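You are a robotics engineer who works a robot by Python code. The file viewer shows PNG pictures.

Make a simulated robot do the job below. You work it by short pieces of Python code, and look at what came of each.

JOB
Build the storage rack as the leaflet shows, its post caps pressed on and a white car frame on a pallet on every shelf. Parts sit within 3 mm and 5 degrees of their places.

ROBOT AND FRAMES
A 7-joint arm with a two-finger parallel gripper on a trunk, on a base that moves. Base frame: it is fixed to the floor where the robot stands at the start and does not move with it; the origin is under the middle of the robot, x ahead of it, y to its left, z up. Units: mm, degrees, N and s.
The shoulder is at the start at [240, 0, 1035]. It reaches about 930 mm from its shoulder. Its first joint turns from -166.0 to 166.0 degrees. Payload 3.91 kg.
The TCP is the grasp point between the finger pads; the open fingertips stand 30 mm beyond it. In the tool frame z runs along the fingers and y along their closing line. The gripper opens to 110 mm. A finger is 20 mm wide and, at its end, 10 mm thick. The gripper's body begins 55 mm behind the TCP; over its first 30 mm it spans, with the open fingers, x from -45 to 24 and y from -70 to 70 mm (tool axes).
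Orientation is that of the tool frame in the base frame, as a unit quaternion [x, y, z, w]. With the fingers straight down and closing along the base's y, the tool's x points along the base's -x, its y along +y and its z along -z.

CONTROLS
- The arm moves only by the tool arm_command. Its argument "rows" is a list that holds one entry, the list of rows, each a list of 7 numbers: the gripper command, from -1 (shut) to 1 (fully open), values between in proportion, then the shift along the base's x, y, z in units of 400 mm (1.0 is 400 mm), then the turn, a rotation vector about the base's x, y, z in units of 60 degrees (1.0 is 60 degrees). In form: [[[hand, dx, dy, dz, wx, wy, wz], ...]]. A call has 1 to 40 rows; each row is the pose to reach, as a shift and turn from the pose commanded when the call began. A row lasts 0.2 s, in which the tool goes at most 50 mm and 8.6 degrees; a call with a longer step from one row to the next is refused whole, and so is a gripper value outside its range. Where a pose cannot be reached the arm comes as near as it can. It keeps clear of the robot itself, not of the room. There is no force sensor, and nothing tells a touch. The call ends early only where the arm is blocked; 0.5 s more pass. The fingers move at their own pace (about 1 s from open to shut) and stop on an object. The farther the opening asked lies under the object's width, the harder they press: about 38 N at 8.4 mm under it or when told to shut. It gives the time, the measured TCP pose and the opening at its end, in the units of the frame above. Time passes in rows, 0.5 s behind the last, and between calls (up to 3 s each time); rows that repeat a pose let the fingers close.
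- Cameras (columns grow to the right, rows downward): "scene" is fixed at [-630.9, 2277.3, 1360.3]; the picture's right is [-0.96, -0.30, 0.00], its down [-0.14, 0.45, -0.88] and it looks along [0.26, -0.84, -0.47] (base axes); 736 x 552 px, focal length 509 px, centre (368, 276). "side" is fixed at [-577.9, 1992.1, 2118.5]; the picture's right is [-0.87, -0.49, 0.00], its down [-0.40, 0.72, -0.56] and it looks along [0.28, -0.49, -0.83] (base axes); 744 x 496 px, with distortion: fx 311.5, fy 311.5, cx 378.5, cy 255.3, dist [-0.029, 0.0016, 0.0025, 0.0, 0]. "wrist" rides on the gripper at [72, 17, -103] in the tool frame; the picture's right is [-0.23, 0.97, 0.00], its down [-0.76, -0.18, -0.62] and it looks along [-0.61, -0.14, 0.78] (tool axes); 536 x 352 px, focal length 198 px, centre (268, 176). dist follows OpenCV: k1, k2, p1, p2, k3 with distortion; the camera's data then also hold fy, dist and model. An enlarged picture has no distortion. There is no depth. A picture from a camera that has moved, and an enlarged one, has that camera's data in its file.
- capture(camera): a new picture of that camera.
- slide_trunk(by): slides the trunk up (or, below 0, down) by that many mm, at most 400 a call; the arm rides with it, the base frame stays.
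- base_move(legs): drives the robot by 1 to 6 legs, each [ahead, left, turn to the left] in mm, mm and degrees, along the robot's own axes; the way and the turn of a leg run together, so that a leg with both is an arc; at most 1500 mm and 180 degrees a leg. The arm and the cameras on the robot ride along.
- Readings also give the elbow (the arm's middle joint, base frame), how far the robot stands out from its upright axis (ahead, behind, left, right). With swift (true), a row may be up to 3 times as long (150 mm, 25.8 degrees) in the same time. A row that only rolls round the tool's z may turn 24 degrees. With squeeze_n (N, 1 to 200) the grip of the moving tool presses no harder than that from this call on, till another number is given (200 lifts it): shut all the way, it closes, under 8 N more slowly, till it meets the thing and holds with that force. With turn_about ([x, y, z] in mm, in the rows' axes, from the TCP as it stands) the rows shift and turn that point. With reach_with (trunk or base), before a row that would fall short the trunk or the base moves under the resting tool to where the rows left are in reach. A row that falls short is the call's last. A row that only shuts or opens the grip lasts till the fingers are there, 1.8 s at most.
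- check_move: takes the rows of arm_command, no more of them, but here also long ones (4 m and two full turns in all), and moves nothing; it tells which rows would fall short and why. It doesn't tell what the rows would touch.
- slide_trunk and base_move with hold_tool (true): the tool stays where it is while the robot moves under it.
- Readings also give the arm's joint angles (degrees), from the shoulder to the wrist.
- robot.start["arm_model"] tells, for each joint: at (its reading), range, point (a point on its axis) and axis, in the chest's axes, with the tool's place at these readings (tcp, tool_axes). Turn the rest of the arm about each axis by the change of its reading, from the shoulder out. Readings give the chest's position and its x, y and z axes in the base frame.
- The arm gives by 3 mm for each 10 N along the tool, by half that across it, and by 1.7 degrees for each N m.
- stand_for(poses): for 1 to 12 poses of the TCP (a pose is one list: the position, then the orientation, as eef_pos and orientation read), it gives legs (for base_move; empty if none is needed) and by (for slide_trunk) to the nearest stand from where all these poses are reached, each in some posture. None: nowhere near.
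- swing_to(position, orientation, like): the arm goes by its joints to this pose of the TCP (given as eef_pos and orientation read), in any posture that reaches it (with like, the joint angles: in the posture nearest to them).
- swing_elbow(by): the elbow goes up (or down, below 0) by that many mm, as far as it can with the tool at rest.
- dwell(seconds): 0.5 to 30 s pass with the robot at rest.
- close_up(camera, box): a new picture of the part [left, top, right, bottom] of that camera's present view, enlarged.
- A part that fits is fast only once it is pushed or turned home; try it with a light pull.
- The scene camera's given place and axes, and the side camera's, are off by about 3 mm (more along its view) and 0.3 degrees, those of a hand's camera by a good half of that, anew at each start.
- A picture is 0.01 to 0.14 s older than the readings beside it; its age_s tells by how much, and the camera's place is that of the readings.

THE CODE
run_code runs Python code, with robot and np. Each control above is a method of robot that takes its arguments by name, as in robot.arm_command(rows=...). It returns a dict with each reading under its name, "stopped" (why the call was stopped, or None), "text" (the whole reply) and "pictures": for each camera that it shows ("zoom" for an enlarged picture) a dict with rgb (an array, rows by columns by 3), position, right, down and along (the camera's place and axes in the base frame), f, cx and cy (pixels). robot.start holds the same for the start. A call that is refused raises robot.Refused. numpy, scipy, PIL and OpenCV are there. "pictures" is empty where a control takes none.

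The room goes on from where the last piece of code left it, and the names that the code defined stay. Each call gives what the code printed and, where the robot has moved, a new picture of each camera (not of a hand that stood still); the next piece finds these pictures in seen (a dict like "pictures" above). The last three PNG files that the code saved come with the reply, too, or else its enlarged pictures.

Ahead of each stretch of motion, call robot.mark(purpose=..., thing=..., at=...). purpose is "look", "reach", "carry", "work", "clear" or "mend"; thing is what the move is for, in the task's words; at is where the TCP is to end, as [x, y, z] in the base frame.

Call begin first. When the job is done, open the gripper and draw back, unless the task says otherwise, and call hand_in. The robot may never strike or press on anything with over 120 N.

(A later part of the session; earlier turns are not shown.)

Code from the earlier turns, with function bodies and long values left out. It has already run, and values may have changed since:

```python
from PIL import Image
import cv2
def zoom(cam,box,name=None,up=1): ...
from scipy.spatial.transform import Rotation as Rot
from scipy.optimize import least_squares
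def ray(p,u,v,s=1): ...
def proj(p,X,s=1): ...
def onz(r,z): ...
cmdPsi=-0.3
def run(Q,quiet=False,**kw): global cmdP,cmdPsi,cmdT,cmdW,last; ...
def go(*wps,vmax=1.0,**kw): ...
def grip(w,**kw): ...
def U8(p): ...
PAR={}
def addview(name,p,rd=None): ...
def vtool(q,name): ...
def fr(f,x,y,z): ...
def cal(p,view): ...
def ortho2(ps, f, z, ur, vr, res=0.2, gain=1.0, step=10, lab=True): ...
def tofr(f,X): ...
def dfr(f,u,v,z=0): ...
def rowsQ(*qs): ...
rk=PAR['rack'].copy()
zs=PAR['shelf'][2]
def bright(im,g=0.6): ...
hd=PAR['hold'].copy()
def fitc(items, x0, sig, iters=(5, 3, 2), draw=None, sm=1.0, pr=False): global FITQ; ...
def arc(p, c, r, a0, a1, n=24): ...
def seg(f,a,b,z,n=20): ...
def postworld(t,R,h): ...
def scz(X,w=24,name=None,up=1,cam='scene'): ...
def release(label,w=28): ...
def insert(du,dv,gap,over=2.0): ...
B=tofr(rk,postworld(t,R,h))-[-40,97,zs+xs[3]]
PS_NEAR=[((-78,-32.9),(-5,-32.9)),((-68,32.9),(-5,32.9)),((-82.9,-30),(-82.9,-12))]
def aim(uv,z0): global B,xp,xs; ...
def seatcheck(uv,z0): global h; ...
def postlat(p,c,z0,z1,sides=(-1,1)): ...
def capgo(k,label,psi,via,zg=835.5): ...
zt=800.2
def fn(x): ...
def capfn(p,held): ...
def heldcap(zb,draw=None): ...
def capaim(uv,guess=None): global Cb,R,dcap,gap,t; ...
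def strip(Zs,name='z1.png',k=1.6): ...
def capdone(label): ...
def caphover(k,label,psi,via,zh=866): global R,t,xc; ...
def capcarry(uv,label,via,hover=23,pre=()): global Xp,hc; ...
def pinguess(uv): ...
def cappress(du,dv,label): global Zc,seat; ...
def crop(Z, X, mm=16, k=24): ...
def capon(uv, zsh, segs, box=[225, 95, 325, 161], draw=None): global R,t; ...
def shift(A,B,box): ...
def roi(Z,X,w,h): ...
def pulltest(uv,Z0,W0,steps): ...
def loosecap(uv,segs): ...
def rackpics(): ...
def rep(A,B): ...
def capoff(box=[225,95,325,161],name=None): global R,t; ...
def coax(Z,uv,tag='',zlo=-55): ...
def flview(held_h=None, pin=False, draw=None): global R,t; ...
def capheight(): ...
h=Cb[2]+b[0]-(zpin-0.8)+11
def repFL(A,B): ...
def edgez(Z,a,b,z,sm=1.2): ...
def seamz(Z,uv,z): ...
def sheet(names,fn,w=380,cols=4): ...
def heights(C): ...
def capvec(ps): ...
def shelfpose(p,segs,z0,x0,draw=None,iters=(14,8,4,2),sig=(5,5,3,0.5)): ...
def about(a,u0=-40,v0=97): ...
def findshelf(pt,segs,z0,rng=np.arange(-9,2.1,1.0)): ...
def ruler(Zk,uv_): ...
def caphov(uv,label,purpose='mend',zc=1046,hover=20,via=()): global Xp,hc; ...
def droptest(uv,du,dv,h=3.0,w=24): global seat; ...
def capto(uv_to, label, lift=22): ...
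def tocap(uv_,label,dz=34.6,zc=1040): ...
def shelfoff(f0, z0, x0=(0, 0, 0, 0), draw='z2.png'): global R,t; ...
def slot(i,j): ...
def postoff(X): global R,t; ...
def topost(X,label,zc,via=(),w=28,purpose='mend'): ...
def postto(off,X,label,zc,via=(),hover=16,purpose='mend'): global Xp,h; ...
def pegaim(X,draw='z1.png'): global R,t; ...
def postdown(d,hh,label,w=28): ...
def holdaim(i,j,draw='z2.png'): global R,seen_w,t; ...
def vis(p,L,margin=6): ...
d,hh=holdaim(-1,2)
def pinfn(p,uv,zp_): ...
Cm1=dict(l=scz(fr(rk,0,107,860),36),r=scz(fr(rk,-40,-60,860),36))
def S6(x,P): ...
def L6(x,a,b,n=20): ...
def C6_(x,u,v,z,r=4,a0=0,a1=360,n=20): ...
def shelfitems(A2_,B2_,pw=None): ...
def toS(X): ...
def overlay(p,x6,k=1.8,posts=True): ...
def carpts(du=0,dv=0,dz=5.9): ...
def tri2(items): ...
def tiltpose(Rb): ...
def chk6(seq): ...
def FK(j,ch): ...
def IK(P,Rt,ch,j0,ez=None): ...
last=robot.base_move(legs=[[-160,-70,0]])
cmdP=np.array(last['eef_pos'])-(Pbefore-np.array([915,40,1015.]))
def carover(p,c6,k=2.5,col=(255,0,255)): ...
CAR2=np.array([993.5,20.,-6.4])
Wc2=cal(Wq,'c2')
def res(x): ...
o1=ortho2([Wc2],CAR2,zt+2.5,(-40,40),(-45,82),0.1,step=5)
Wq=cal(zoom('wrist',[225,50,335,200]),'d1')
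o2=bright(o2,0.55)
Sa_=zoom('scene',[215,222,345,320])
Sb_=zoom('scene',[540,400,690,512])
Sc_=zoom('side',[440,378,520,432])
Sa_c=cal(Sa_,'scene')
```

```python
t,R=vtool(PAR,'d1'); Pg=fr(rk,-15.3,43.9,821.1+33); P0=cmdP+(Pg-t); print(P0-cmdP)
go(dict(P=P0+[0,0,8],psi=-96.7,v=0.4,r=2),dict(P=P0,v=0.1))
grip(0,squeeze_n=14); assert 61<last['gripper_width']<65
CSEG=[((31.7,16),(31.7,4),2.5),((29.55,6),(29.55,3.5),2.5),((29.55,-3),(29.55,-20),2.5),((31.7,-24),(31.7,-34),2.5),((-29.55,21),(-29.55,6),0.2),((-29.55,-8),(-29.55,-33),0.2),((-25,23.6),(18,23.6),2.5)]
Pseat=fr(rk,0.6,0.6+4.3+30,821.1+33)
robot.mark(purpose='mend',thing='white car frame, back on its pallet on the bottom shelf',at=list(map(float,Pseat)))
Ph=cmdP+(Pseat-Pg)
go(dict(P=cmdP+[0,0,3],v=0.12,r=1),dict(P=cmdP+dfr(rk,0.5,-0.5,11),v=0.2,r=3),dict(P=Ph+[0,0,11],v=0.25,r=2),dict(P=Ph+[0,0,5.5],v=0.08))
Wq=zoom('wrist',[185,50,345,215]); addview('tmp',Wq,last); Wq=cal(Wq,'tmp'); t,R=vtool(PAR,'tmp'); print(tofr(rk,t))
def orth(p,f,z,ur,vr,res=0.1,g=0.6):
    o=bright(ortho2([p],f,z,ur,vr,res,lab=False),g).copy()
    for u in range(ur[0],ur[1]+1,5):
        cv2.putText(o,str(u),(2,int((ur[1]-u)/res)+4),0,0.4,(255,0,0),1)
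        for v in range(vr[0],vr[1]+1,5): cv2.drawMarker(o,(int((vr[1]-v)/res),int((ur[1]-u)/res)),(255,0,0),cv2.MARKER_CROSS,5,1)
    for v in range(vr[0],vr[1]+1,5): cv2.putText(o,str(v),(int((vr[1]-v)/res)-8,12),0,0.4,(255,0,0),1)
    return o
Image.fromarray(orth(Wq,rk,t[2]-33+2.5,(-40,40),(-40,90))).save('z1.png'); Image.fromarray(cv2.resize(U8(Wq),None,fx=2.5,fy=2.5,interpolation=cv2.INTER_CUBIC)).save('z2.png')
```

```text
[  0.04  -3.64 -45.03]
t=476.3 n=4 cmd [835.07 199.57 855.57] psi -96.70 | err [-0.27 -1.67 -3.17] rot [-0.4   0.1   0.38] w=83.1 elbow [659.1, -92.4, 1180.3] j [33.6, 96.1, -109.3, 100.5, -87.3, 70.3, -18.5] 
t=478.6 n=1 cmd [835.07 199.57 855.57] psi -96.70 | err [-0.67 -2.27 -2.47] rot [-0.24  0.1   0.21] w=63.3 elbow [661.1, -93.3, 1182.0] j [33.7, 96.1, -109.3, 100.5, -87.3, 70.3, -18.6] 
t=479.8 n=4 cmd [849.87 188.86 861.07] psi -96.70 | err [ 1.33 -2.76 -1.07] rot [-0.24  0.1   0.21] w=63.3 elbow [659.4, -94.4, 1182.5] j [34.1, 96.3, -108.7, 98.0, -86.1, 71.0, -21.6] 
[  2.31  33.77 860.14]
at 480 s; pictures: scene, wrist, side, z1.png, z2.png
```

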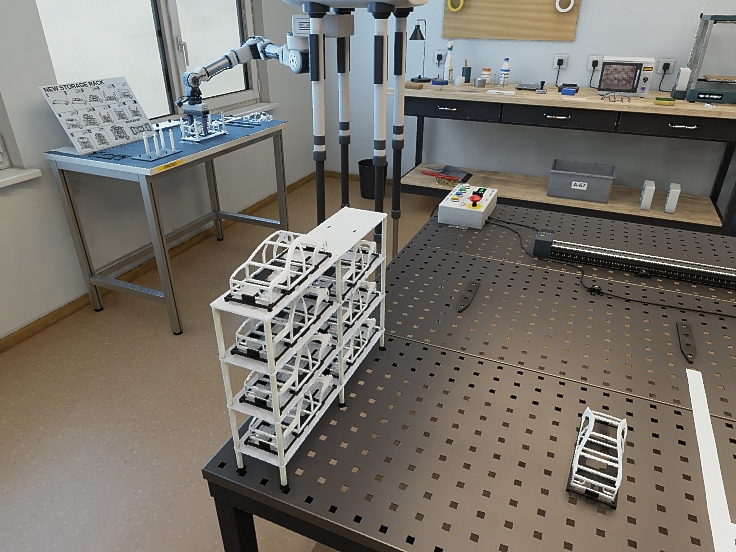

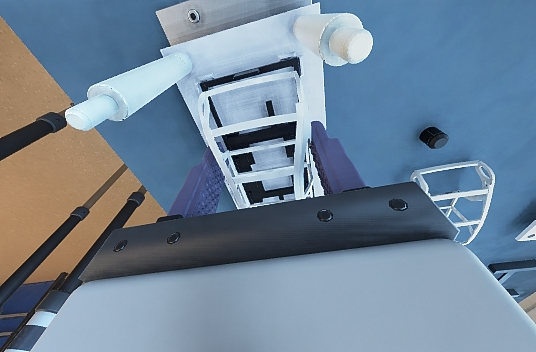

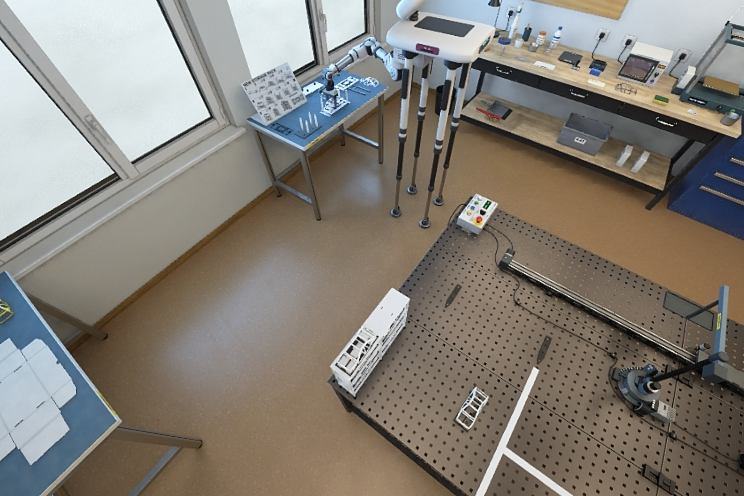

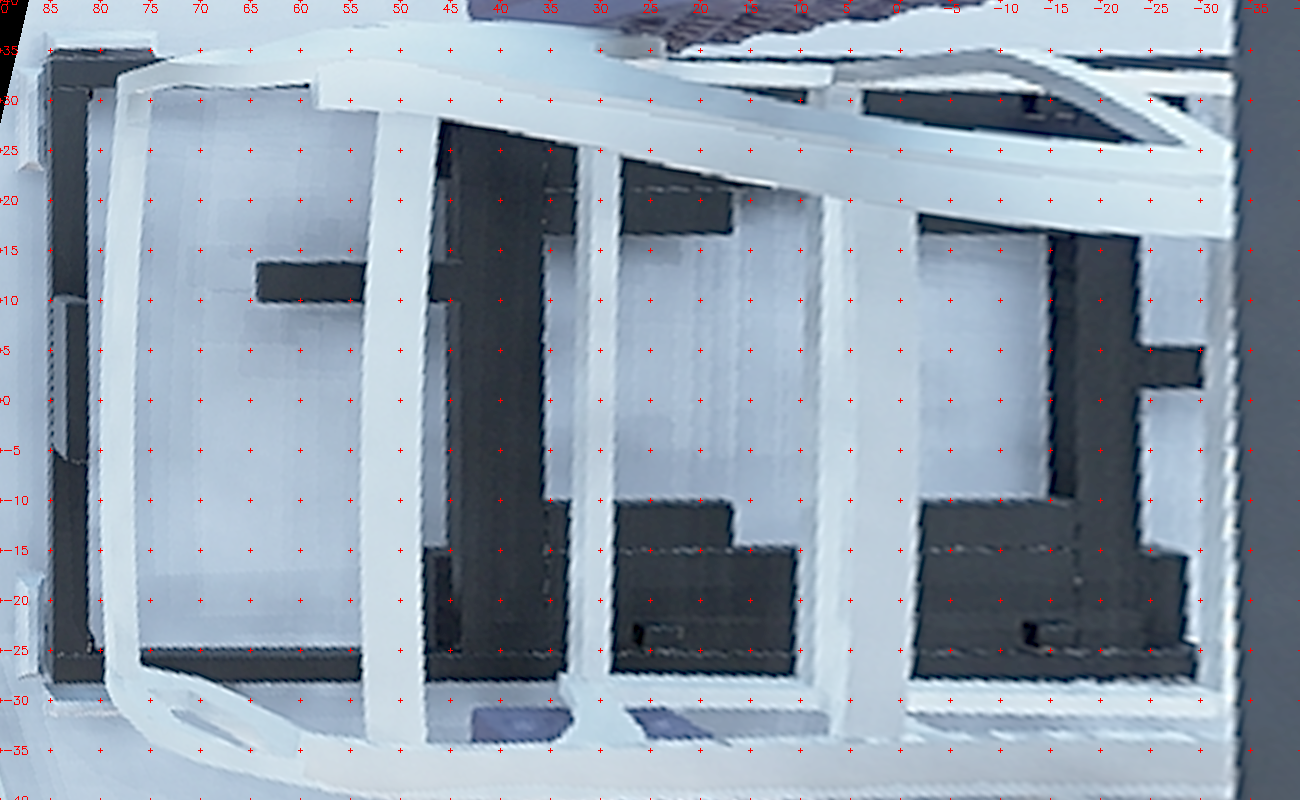

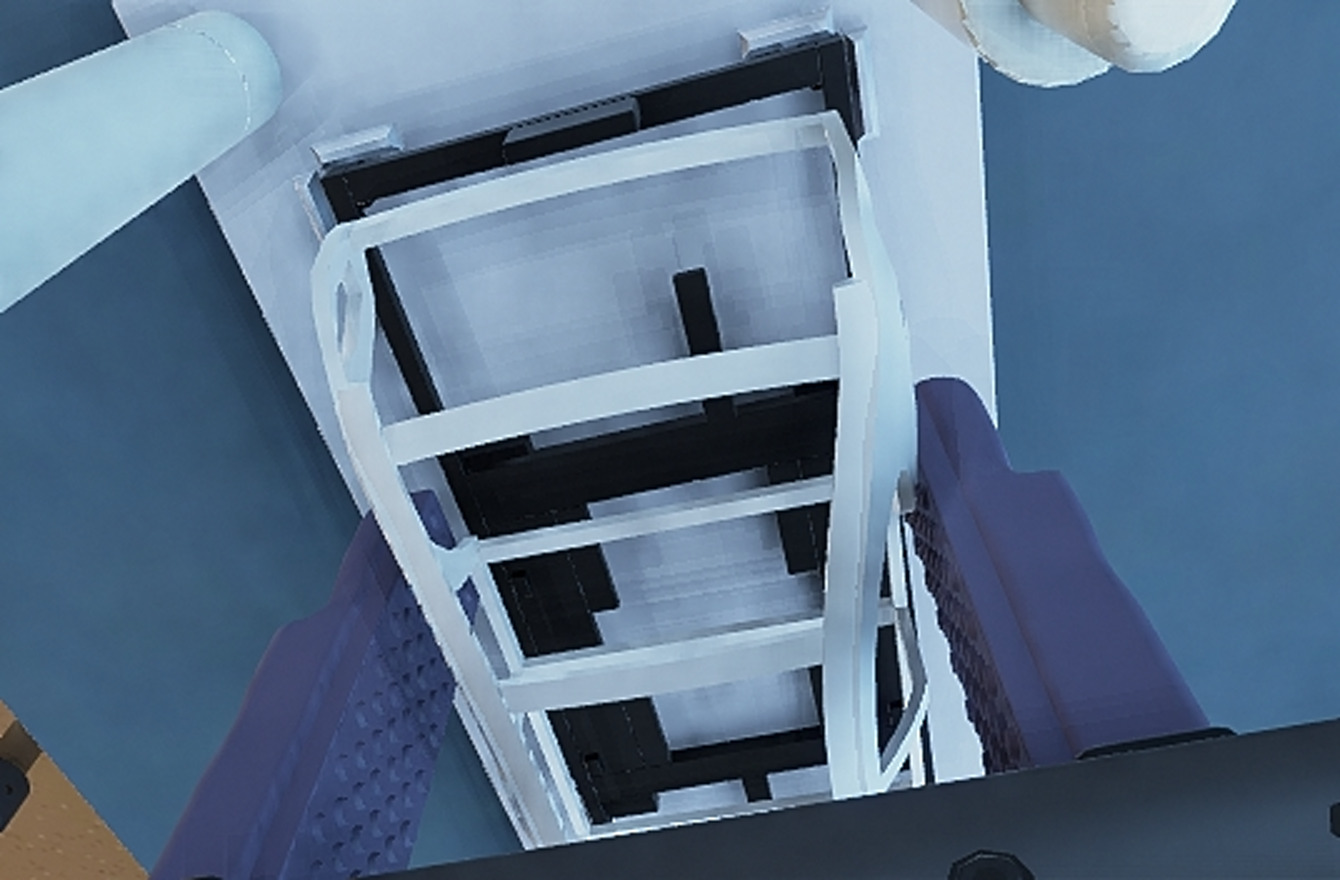

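```python
def F4(x): return np.r_[fr(rk,x[0],x[1],0)[:2],rk[2]+x[2]]
def palv(p,z0,x0=(0.6,0.6,0,0,13.8),draw='z2.png',near=(46,70)):
    def fn(x):
        f=F4(x); z=z0+5.8+x[3]
        return [seg(f,(-32.9,near[0]),(-32.9,near[0]+3),z,4),seg(f,(-32.9,55),(-32.9,near[1]),z,10),seg(f,(32.9,76),(32.9,81),z,6),seg(f,(32.9,-14),(32.9,-30),z,12),seg(f,(12,79.3),(27,79.3),z,10),seg(f,(-26,79.3),(-12,79.3),z,10),
                seg(f,(-x[4],13),(-x[4],23),z-2.8,10),seg(f,(-x[4],-9),(-x[4],-20),z-2.8,10),seg(f,(x[4],13),(x[4],23),z,10),seg(f,(x[4],-9),(x[4],-20),z,10)]
    return fitc([(p,fn)],x0,[2,2,1,0.4,0.3],iters=(5,3,2),draw=draw,pr=True)
def carv(p,x0,draw='z3.png'):
    # x: du, dv, yaw, height of the car's underside
    def fn(x):
        f=F4(x); z=x[3]
        return [seg(f,(31.7,14),(31.7,4),z+2.5,8),seg(f,(29.55,8),(29.55,4),z+2.5,4),seg(f,(29.55,-3),(29.55,-16),z+2.5,10),seg(f,(31.7,-22),(31.7,-33),z+2.5,8),
                seg(f,(-29.55,21),(-29.55,7),z,12),seg(f,(-29.55,-8),(-29.55,-30),z,16),seg(f,(-31.7,18),(-31.7,6),z+2.5,8),seg(f,(-31.7,-8),(-31.7,-30),z+2.5,12),seg(f,(-27,23.6),(-12,23.6),z+2.5,10),seg(f,(12,23.6),(20,23.6),z+2.5,6)]
    return fitc([(p,fn)],x0,[2,2,1,0.5],iters=(5,3,2),draw=draw,pr=True)
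xp=palv(Wq,zs); xcar=carv(Wq,[1.2,4.8,-0.2,t[2]-33+0.8])
print('car - seat: u %.2f v %.2f yaw %.2f height %.2f'%(xcar[0]-xp[0],xcar[1]-xp[1]-4.3,xcar[2]-xp[2],xcar[3]-zs-5.8-xp[3]))
```

```text
[ 1.85  0.37  0.13  0.74 14.33] (77, 0.21, 0.87, array([0.1 , 0.11, 0.1 , 0.47, 0.09]))
[  1.5    6.1   -1.   829.27] (92, 0.15, 0.99, array([0.07, 0.18, 0.18, 0.24]))
car - seat: u -0.35 v 1.43 yaw -1.12 height 7.43
at 480 s; pictures: z2.png, z3.png
```

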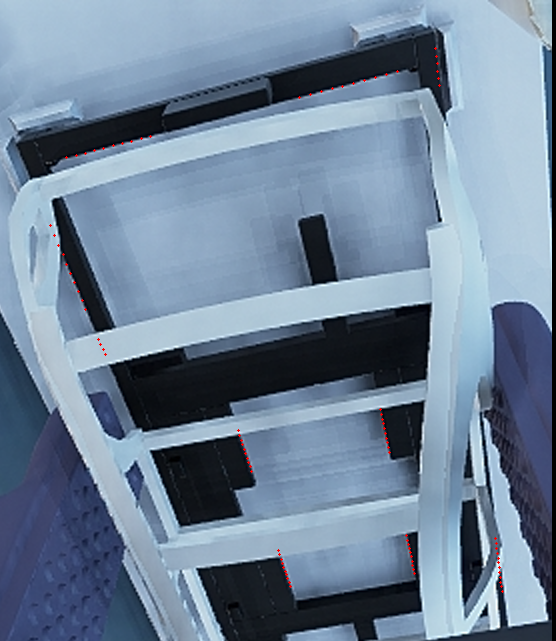

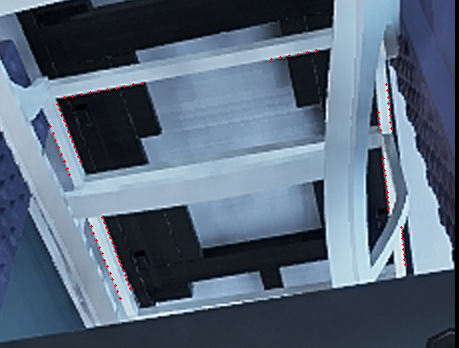

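```python
def palv(p,z0,x0=(1.8,0.4,0.1,0.3,14.2),draw='z2.png'):
    def fn(x):
        f=F4(x); z=z0+5.8+x[3]
        return [seg(f,(-32.9,53),(-32.9,70),z,12),seg(f,(32.9,-24),(32.9,-35),z,8),seg(f,(12,79.3),(27,79.3),z,10),seg(f,(-26,79.3),(-12,79.3),z,10),
                seg(f,(-x[4],13),(-x[4],23),z-2.8,10),seg(f,(-x[4],-9),(-x[4],-20),z-2.8,10),seg(f,(x[4],13),(x[4],23),z,10),seg(f,(x[4],-9),(x[4],-20),z,10)]
    return fitc([(p,fn)],x0,[2,2,1,0.3,0.3],iters=(6,3,2),draw=draw,pr=True)
def carseat(z0,xp0,xc0):
    global Wq,t,R,xp,xcar
    Wq=zoom('wrist',[185,50,345,215]); addview('tmp',Wq,last); Wq=cal(Wq,'tmp'); t,R=vtool(PAR,'tmp')
    xp=palv(Wq,z0,xp0); xcar=carv(Wq,xc0); e=np.array([xcar[0]-xp[0],xcar[1]-xp[1]-4.3,xcar[2]-xp[2],xcar[3]-z0-5.8-xp[3]])
    print('car - seat: u %.2f v %.2f yaw %.2f height %.2f'%tuple(e)); return e
def inhand():
    # the car's pose carried over from the last fit to the present tool pose
    Wn=zoom('wrist',[185,50,345,215]); addview('tmp',Wn,last); t2,R2=vtool(PAR,'tmp')
    X=t2+R2@R.T@(fr(rk,xcar[0],xcar[1],xcar[3])-t); dy=Rot.from_matrix(R2@R.T).as_rotvec(degrees=True)[2]; q=tofr(rk,X); return [q[0],q[1],xcar[2]+dy,q[2]]
go(dict(P=cmdP+dfr(rk,-0.1,-1.4,-3.0),psi=cmdPsi+1.1,v=0.08))
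e=carseat(zs,xp,inhand())
```

```text
t=480.6 n=2 cmd [849.61 187.48 858.07] psi -95.60 | err [-0.01 -0.98 -1.47] rot [-0.25 -0.07  0.41] w=63.3 elbow [659.0, -98.1, 1180.9] j [34.2, 96.1, -109.0, 98.1, -86.6, 70.6, -22.8] 
[ 0.75  0.79  0.04  0.71 14.32] (73, 0.19, 0.97, array([0.08, 0.09, 0.12, 0.29, 0.08]))
[  1.44   5.4    0.07 826.  ] (92, 0.14, 1.0, array([0.07, 0.18, 0.17, 0.23]))
car - seat: u 0.69 v 0.31 yaw 0.03 height 4.18
at 481 s; pictures: scene, wrist, side, z2.png, z3.png
```

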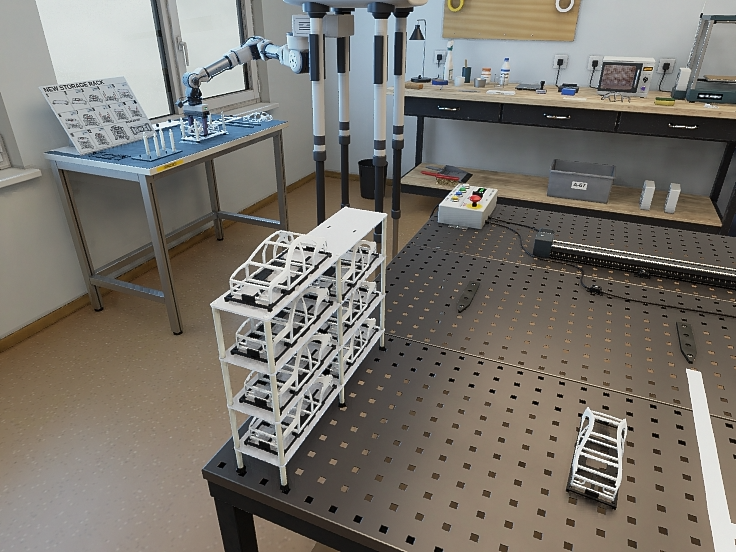

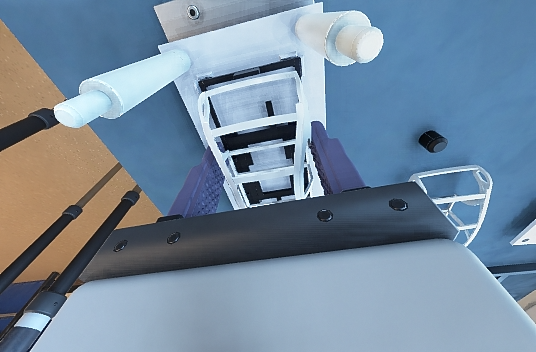

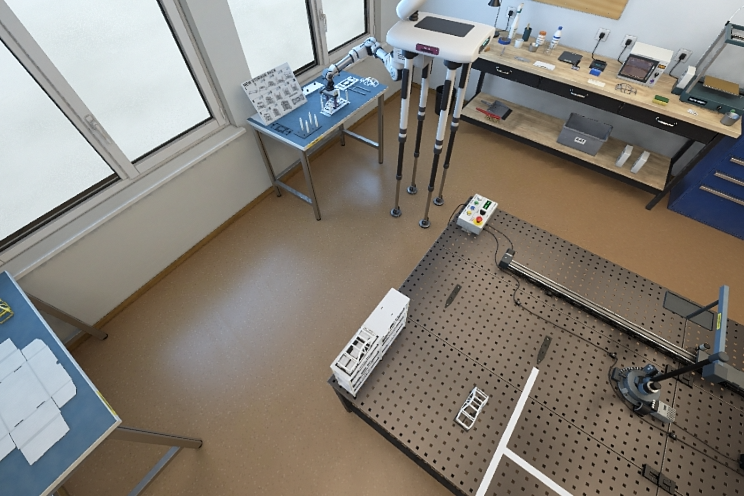

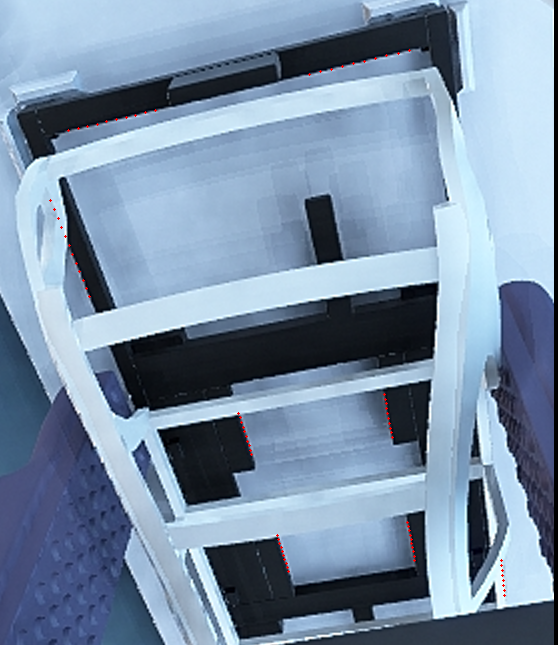

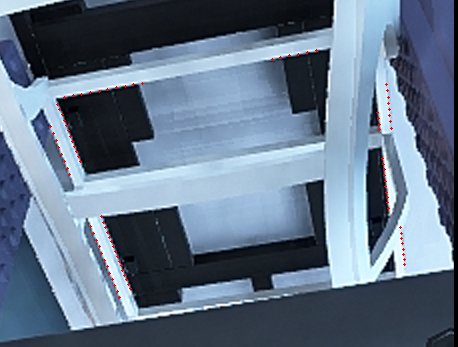

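```python
P1=cmdP+dfr(rk,-0.75,-0.1,0)
run(rowsQ((P1+[0,0,-0.6],0),(P1+[0,0,-1.8],0),(P1+[0,0,-3.2],0),(P1+[0,0,-4.5],0)))
e=carseat(zs,xp,inhand())
Zq=scz(fr(rk,-40,-60,860),36); Image.fromarray(bright(np.vstack([U8(Cm1['r'])[220:,:586],U8(Zq)[220:,:586]]),0.8)).resize((1172,1328)).save('z1.png')
```

```text
t=481.7 n=4 cmd [848.85 187.46 853.57] psi -95.60 | err [ 0.85 -2.56 -1.27] rot [-0.25 -0.07  0.41] w=63.3 elbow [658.8, -93.6, 1178.4] j [34.2, 95.9, -109.3, 98.2, -86.9, 70.3, -22.7] 
[ 0.92  0.18  0.02 -1.05 14.43] (78, 0.21, 0.87, array([0.17, 0.23, 0.15, 1.14, 0.14]))
[  0.94   4.9    0.07 822.35] (94, 0.14, 1.0, array([0.07, 0.18, 0.16, 0.23]))
car - seat: u 0.02 v 0.43 yaw 0.05 height 2.30
at 482 s; pictures: scene, wrist, side, z2.png, z3.png, z1.png
```

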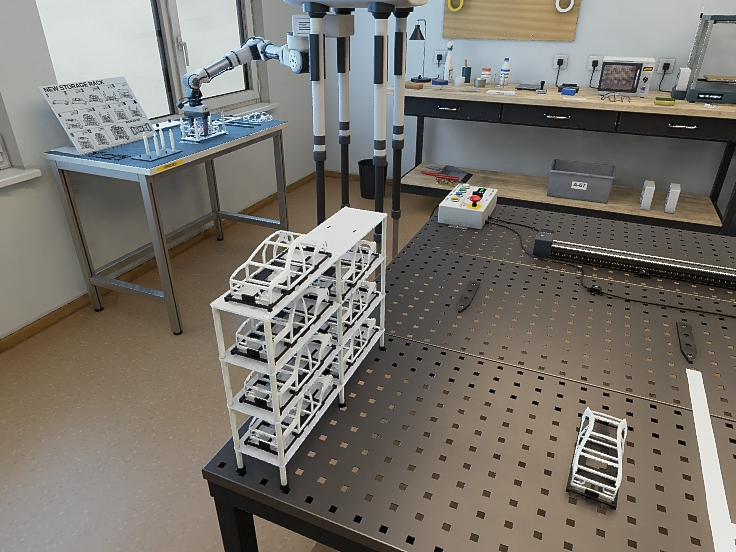

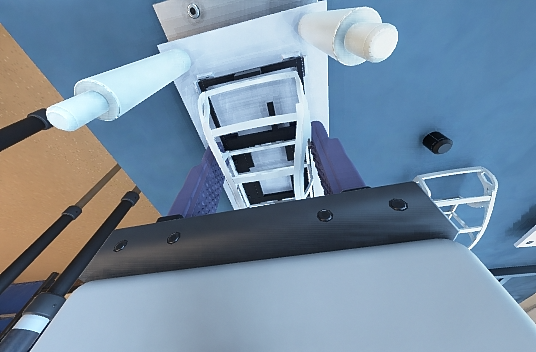

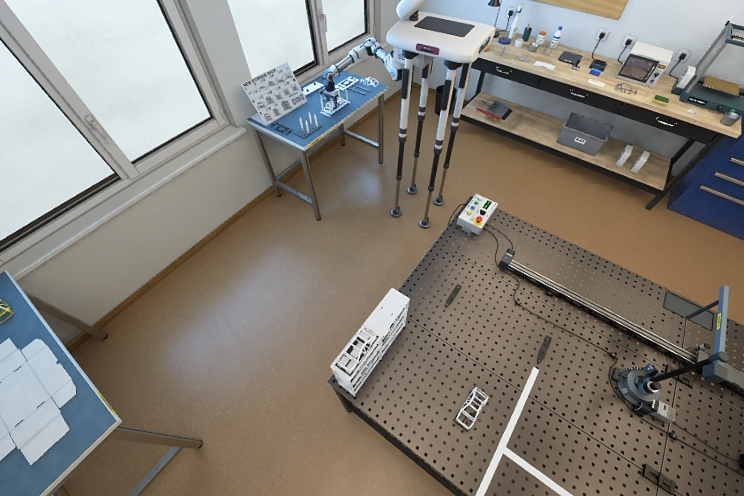

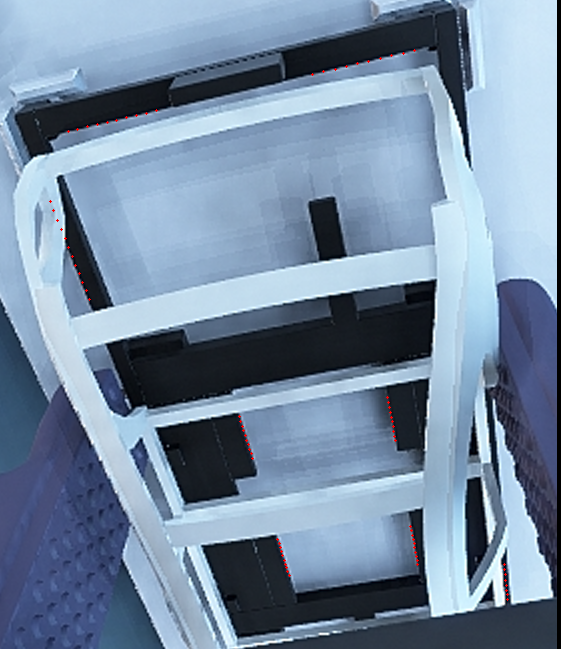

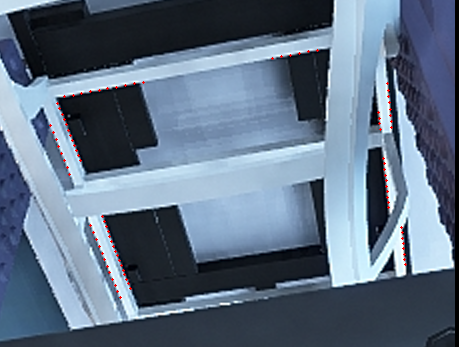

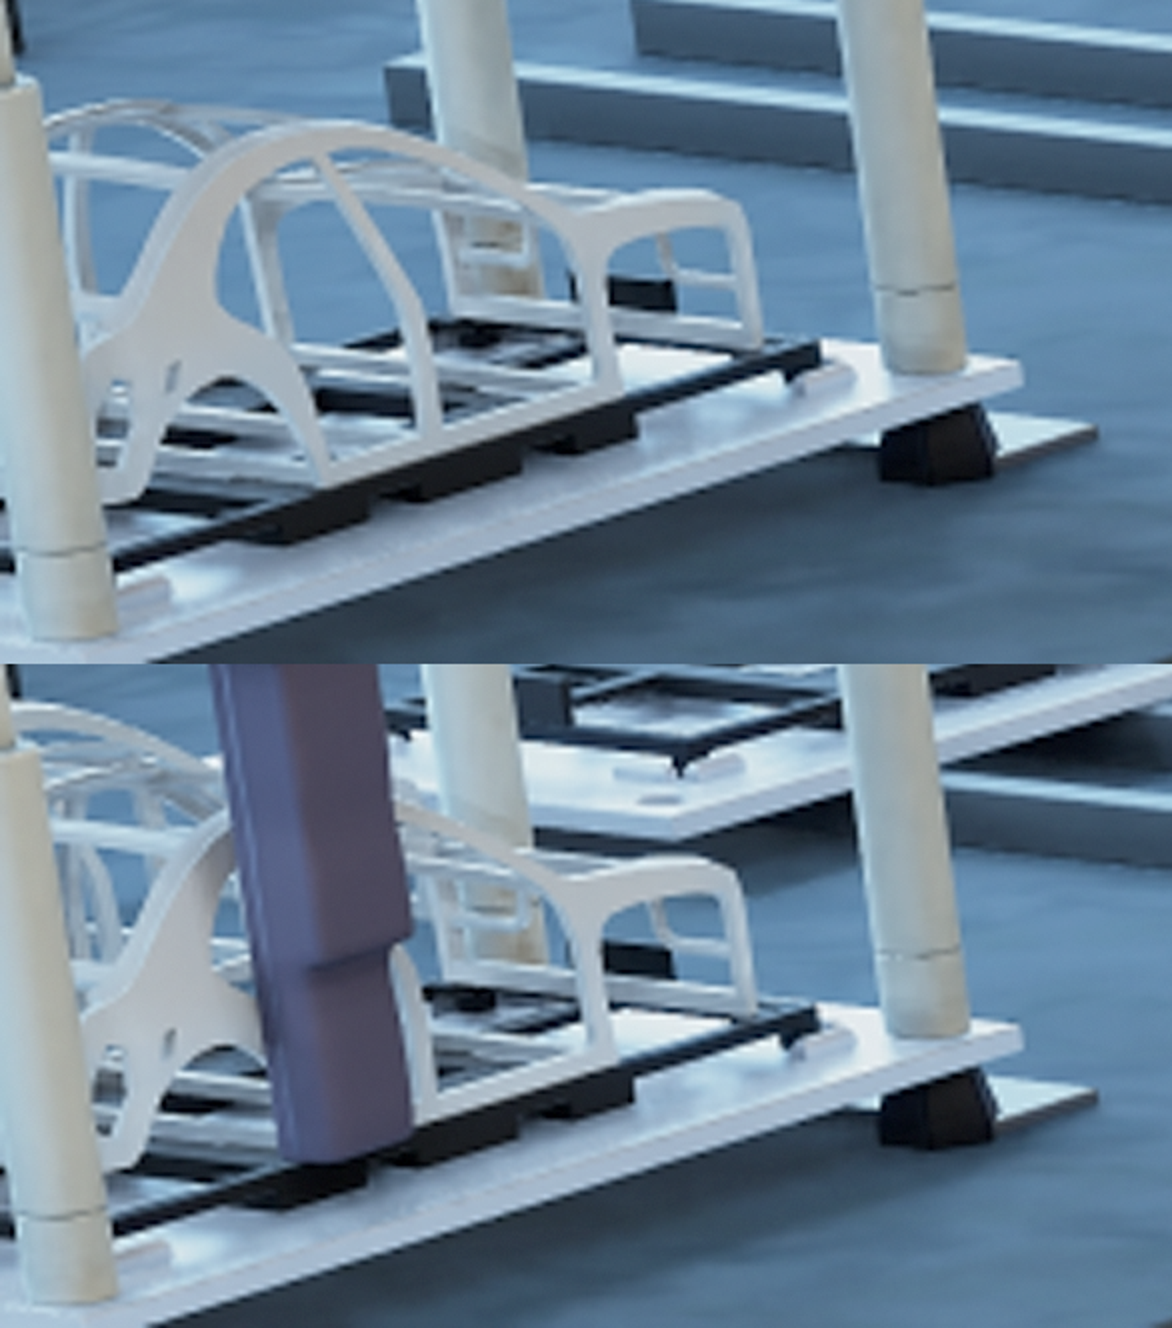

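```python
robot.mark(purpose='clear',thing='white car frame',at=[float(cmdP[0]),float(cmdP[1]),945.0]); grip(80)
e=carseat(zs,[0.9,0.4,0,0.3,14.3],xcar)
ERR=np.array([-0.2,-1.6,-1.7])
off=topost(fr(rk,40,97,zs),'lower back-left post, to change places with one that takes no cap',948,via=[dict(P=cmdP+[0,0,20],v=0.4,r=5),dict(P=np.r_[cmdP[:2],948],r=20,v=0.8)])
```

```text
t=482.5 n=1 cmd [848.85 187.46 853.57] psi -95.60 | err [-1.25 -0.76 -2.87] rot [-0.24  0.09  0.41] w=79.6 elbow [658.8, -97.0, 1174.8] j [34.2, 95.7, -109.4, 98.1, -86.9, 70.3, -22.7] 
[ 0.31  0.45  0.04 -0.87 14.35] (77, 0.22, 0.88, array([0.15, 0.2 , 0.15, 0.94, 0.12]))
[  0.33   5.09   0.12 821.79] (93, 0.15, 1.0, array([0.07, 0.18, 0.16, 0.23]))
car - seat: u 0.02 v 0.34 yaw 0.08 height 1.56
t=485.0 n=10 cmd [895.44 246.71 873.01] psi -96.40 | err [ 0.56 -2.41 -1.61] rot [-0.17 -0.15  0.24] w=55.5 elbow [687.6, -32.3, 1170.9] j [23.3, 95.0, -107.3, 84.4, -83.2, 73.5, -24.9] 
[895.   244.03 814.85] (80, 0.24, 0.93, array([0.07, 0.16, 0.24]))
   post - tcp [ -0.01  -0.78 -55.86]
at 485 s; pictures: scene, wrist, side, z2.png, z3.png
```

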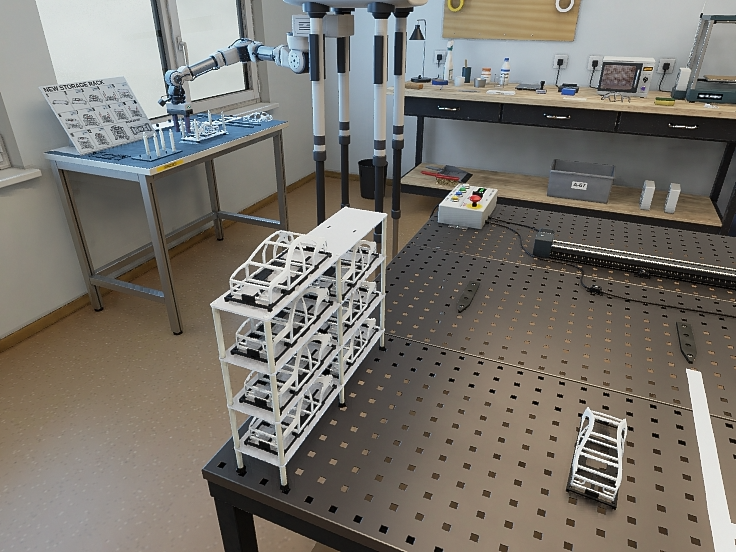

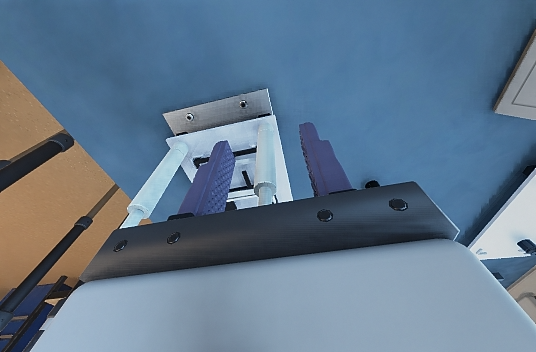

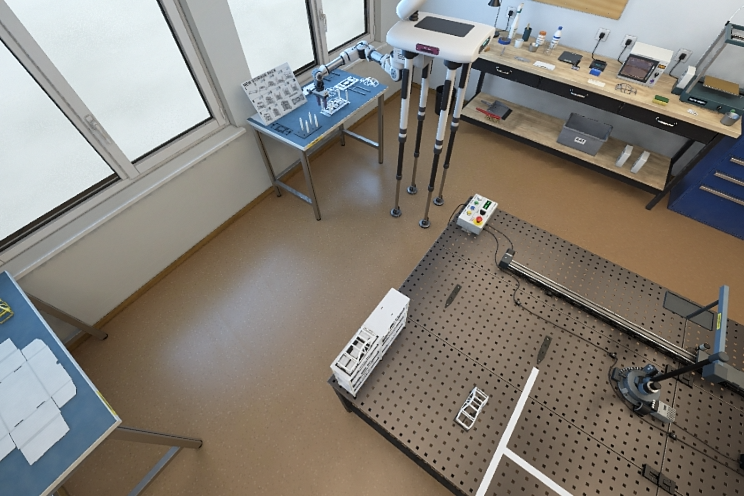

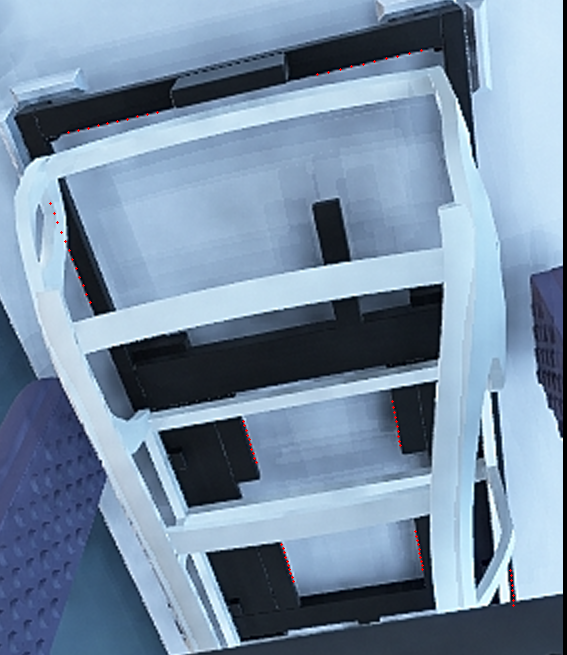

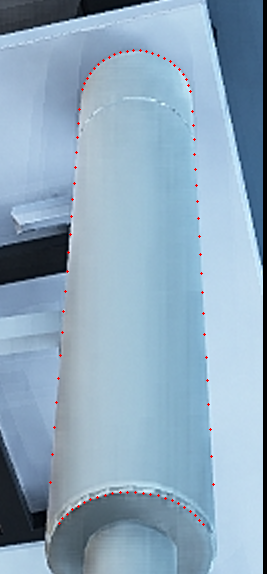

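```python
postto(off,slot(1,1),'post with the cap catch, set aside in the holder',972)
d,hh=holdaim(1,1); print(hh)
```

```text
t=487.3 n=2 cmd [895.44 246.09 873.01] psi -96.40 | err [ 0.56 -2.19 -1.81] rot [-0.09 -0.08  0.24] w=12.0 elbow [686.1, -35.1, 1176.0] j [23.4, 95.0, -107.3, 84.4, -83.2, 73.4, -24.9] 
[  0.12  -0.15 -55.8    0.14  -0.06] (65, 0.17, 0.91, array([0.32, 0.11, 0.78, 0.24, 0.12]))
t=490.6 n=14 cmd [876.14 473.46 888.7 ] psi -96.40 | err [ 0.86 -1.36 -2.  ] rot [-0.17 -0.15  0.24] w=12.0 elbow [695.0, 165.7, 1155.5] j [-8.7, 92.3, -105.2, 58.0, -80.0, 78.5, -18.7] 
[ -0.18  -0.15 -55.17  -0.03   0.06] (68, 0.15, 0.99, array([0.4 , 0.13, 0.97, 0.29, 0.11]))
[ 0.94 -1.05] (58, 0.5, 0.83, array([0.35, 2.99]))
   peg - post [ 0.21 -1.01] [38, 25, 0, 0]
Traceback (most recent call last):
  File "code218", line 2, in <module>
    d,hh=holdaim(1,1); print(hh)
         ~~~~~~~^^^^^
  File "code163", line 19, in holdaim
    d=fr(np.r_[hd[:2]+x[:2],hd[2]],27.32*i,45.09*(j-1.5),0)[:2]-B[:2]; print('   peg - post',d,[int(m.sum()) for m in ms]); assert FITQ[2]>0.6 and FITQ[3].max()<0.4 and np.abs(d).max()<3.5
                                                                                                                                   ^^^^^^^^^^^^^^^^^^^^^^^^^^^^^^^^^^^^^^^^^^^^^^^^^^^^^^^^^
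AssertionError
at 491 s; pictures: scene, wrist, side, z2.png
```

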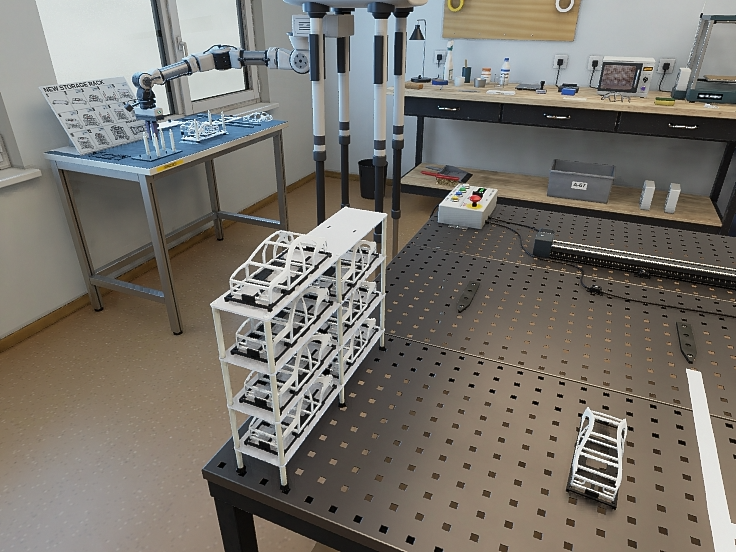

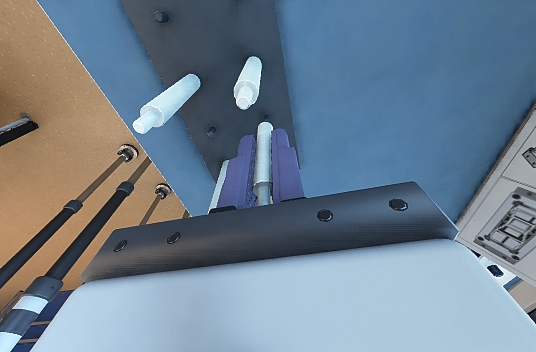

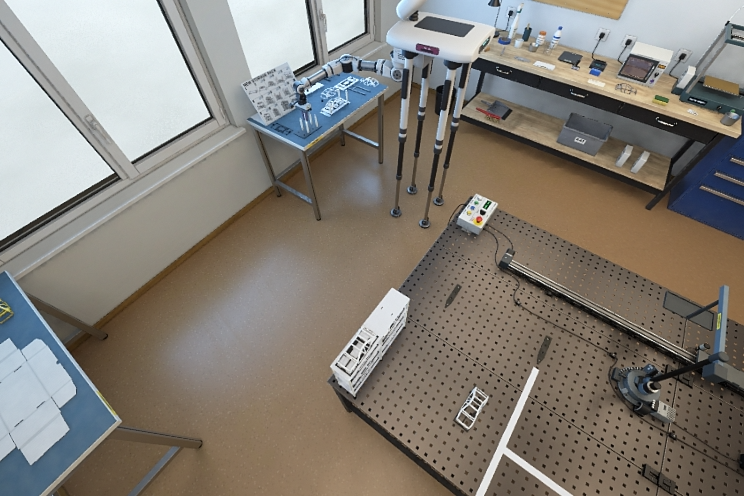

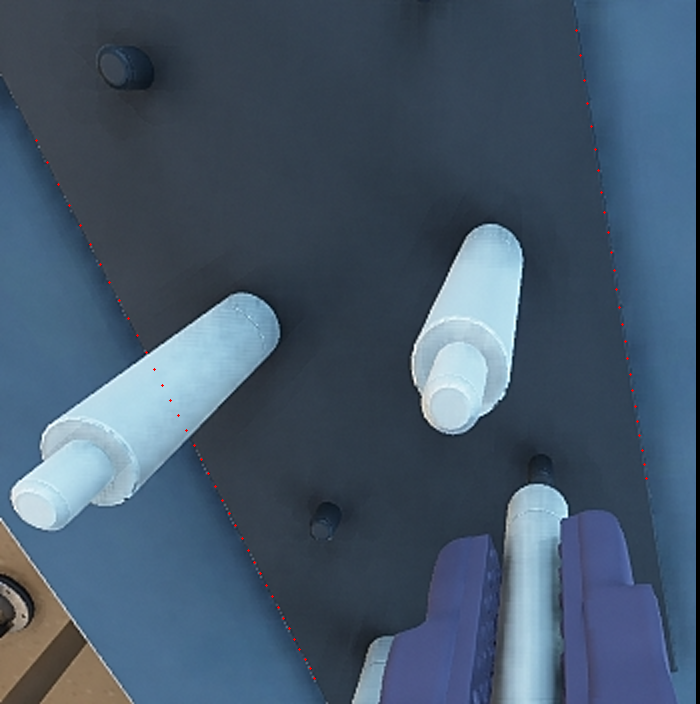

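```python
def holdaim2(i,j,posts,draw='z2.png'):
    global t,R,seen_w
    seen_w=robot.capture(camera='wrist')['pictures']['wrist']
    Wq=zoom('wrist',[130,0,400,177]); addview('tmp',Wq,last); t,R=vtool(PAR,'tmp'); pq=cal(Wq,'tmp'); B=postworld(t,R,h)
    E=[((-52.23,-88),(-52.23,88)),((52.23,-88),(52.23,88))]; ms=[vis(pq,seg(hd,a,b,805,50)) for a,b in E]
    def fn(x):
        f=np.r_[hd[:2]+x[:2],hd[2]]
        return [seg(f,a,b,805,50)[m] for (a,b),m in zip(E,ms) if m.sum()>3]+[arc(pq,fr(f,27.32*a,45.09*(b-1.5),805),6.53,-80,80,24) for a,b in posts]
    x=fitc([(pq,fn)],[0.5,-1],[3,3],iters=(6,4,2),draw=draw,pr=True)
    d=fr(np.r_[hd[:2]+x[:2],hd[2]],27.32*i,45.09*(j-1.5),0)[:2]-B[:2]; print('   peg - post',d); assert FITQ[2]>0.6 and FITQ[3].max()<0.4 and np.abs(d).max()<3.5
    return d,B[2]-805
d,hh=holdaim2(1,1,[(1,2),(-1,2)]); print(hh)
```

```text
[ 1.13 -0.  ] (106, 0.65, 0.86, array([0.11, 0.15]))
   peg - post [0.4  0.04]
26.04889976656432
at 491 s; pictures: z2.png
```

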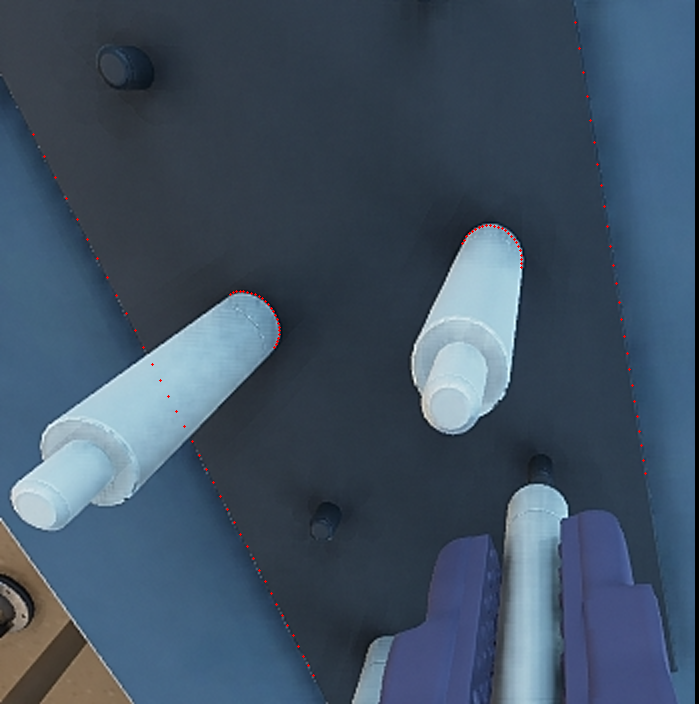

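```python
postdown(d,hh,'post')
def slideto(X,label,purpose='mend'):
    Pg=X+[0,0,56]-ERR; robot.mark(purpose=purpose,thing=label,at=list(map(float,Pg+ERR)))
    go(dict(P=Pg+(cmdP-Pg)*0.1,v=0.4,r=1),dict(P=Pg,v=0.1)); return postoff(X)
off=slideto(slot(1,0),'post without a cap catch, for the lower tier')
postto(off,fr(rk,40,97,zs),'post, onto the base at the back left',935)
aim((40,97),zs)
```

```text
t=492.2 n=5 cmd [876.53 473.5  862.05] psi -96.40 | err [ 0.47 -2.2  -1.35] rot [-0.17 -0.15  0.24] w=12.0 elbow [695.1, 170.5, 1142.0] j [-9.4, 90.0, -106.2, 56.6, -81.1, 76.6, -19.2] 
   foot above seat 0.53
t=493.0 n=1 cmd [876.53 473.5  862.05] psi -96.40 | err [-0.33 -0.8  -3.45] rot [-0.17 -0.15  0.24] w=27.9 elbow [695.1, 170.5, 1142.0] j [-9.4, 89.9, -106.2, 56.6, -81.1, 76.6, -19.2] 
t=494.2 n=4 cmd [870.91 428.56 862.7 ] psi -96.40 | err [-1.01 -1.96 -1.8 ] rot [-0.09 -0.24  0.24] w=27.9 elbow [701.5, 120.0, 1152.7] j [-1.1, 91.7, -106.9, 67.9, -82.1, 75.1, -16.4] 
[870.17 426.75 804.6 ] (85, 0.21, 0.96, array([0.06, 0.13, 0.21]))
   post - tcp [  0.09   0.12 -55.76]
t=495.1 n=2 cmd [870.98 428.65 862.7 ] psi -96.40 | err [-0.98 -1.95 -1.8 ] rot [-0.09 -0.08  0.24] w=12.0 elbow [701.5, 120.0, 1152.7] j [-1.1, 91.7, -106.9, 67.8, -82.0, 75.2, -16.5] 
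[ -0.2   -0.12 -55.63  -0.03   0.06] (66, 0.18, 0.94, array([0.3 , 0.1 , 0.73, 0.22, 0.14]))
t=497.7 n=11 cmd [895.54 246.51 898.83] psi -96.40 | err [ 0.06 -0.11 -1.33] rot [-0.17 -0.15  0.24] w=12.0 elbow [685.9, -34.2, 1191.3] j [23.5, 97.7, -106.2, 84.9, -80.8, 74.8, -25.1] 
[ -0.07  -0.24 -55.85   0.01   0.05] (62, 0.17, 0.89, array([0.34, 0.13, 0.82, 0.24, 0.11]))
[-0.32  0.11 -0.07  0.62] (51, 0.15, 0.98, array([0.27, 0.13, 0.14, 0.3 ]))
[-0.33 -0.11] (36, 0.26, 0.81, array([0.02, 0.07]))
post [ 0.79  0.56 25.43] vs pin [1.12 0.67] vs edges [1.11 0.45]
at 498 s; pictures: scene, wrist, side, z2.png, z3.png
```

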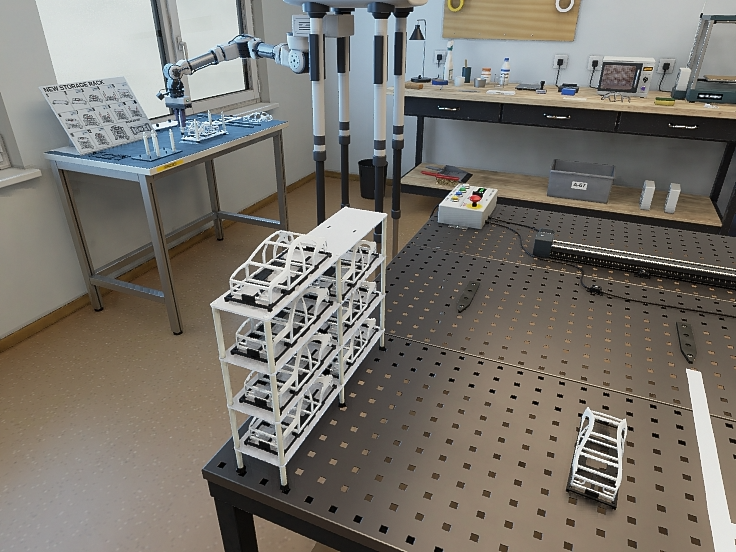

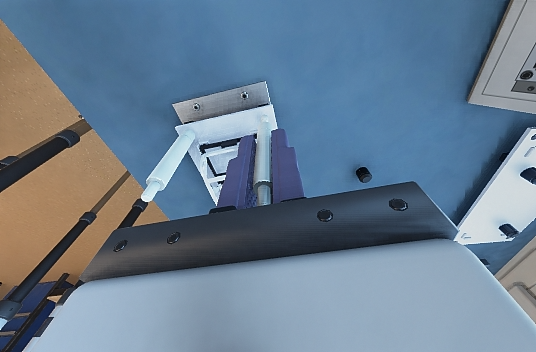

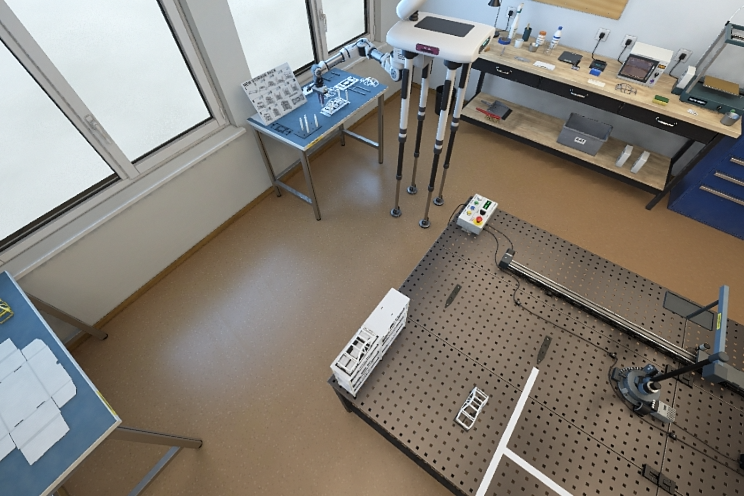

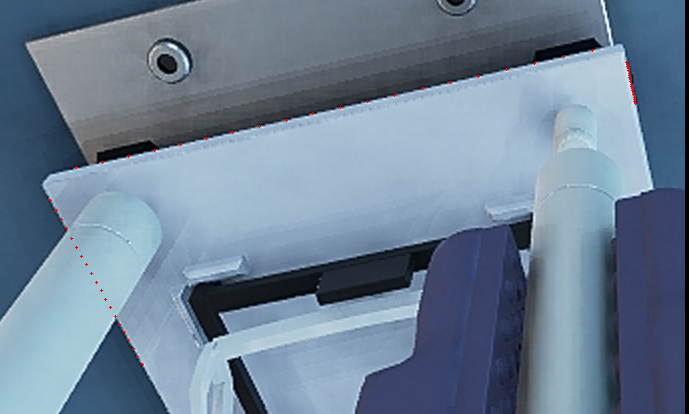

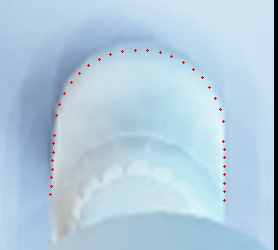

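```python
insert(-1.1,-0.55,B[2],over=1.0); seatcheck((40,97),zs); release('post')
off=topost(fr(rk,40,-97,zs),'lower back-right post, to change places with one that takes no cap',948)
```

```text
t=498.9 n=5 cmd [894.38 246.08 871.4 ] psi -96.40 | err [ 0.32 -1.88 -2.  ] rot [-0.17 -0.15  0.24] w=12.0 elbow [685.9, -34.2, 1175.7] j [23.2, 95.6, -108.0, 84.5, -82.6, 72.8, -24.8] 
[ -0.09  -0.11 -55.86   0.03  -0.02] (65, 0.16, 0.95, array([0.3 , 0.1 , 0.72, 0.22, 0.12]))
[-0.36 -0.91 -0.03  0.19] (51, 0.17, 1.0, array([0.25, 0.11, 0.13, 0.23]))
   post - seat [-0.32 -0.37 -1.03]
t=499.6 n=1 cmd [894.38 246.08 871.4 ] psi -96.40 | err [ 0.12 -1.88 -1.7 ] rot [-0.17 -0.15  0.24] w=27.9 elbow [685.6, -34.4, 1175.9] j [23.2, 95.6, -108.1, 84.7, -82.7, 72.7, -24.7] 
t=502.2 n=11 cmd [873.81  53.92 873.01] psi -96.40 | err [-1.81 -1.32 -2.61] rot [-0.17 -0.15  0.24] w=27.9 elbow [608.0, -167.0, 1190.2] j [48.0, 97.6, -108.5, 95.9, -84.3, 71.0, -38.4] 
[872.96  51.38 814.2 ] (71, 0.25, 0.86, array([0.09, 0.23, 0.32]))
   post - tcp [ -0.17  -0.77 -56.22]
at 502 s; pictures: scene, wrist, side, z3.png
```

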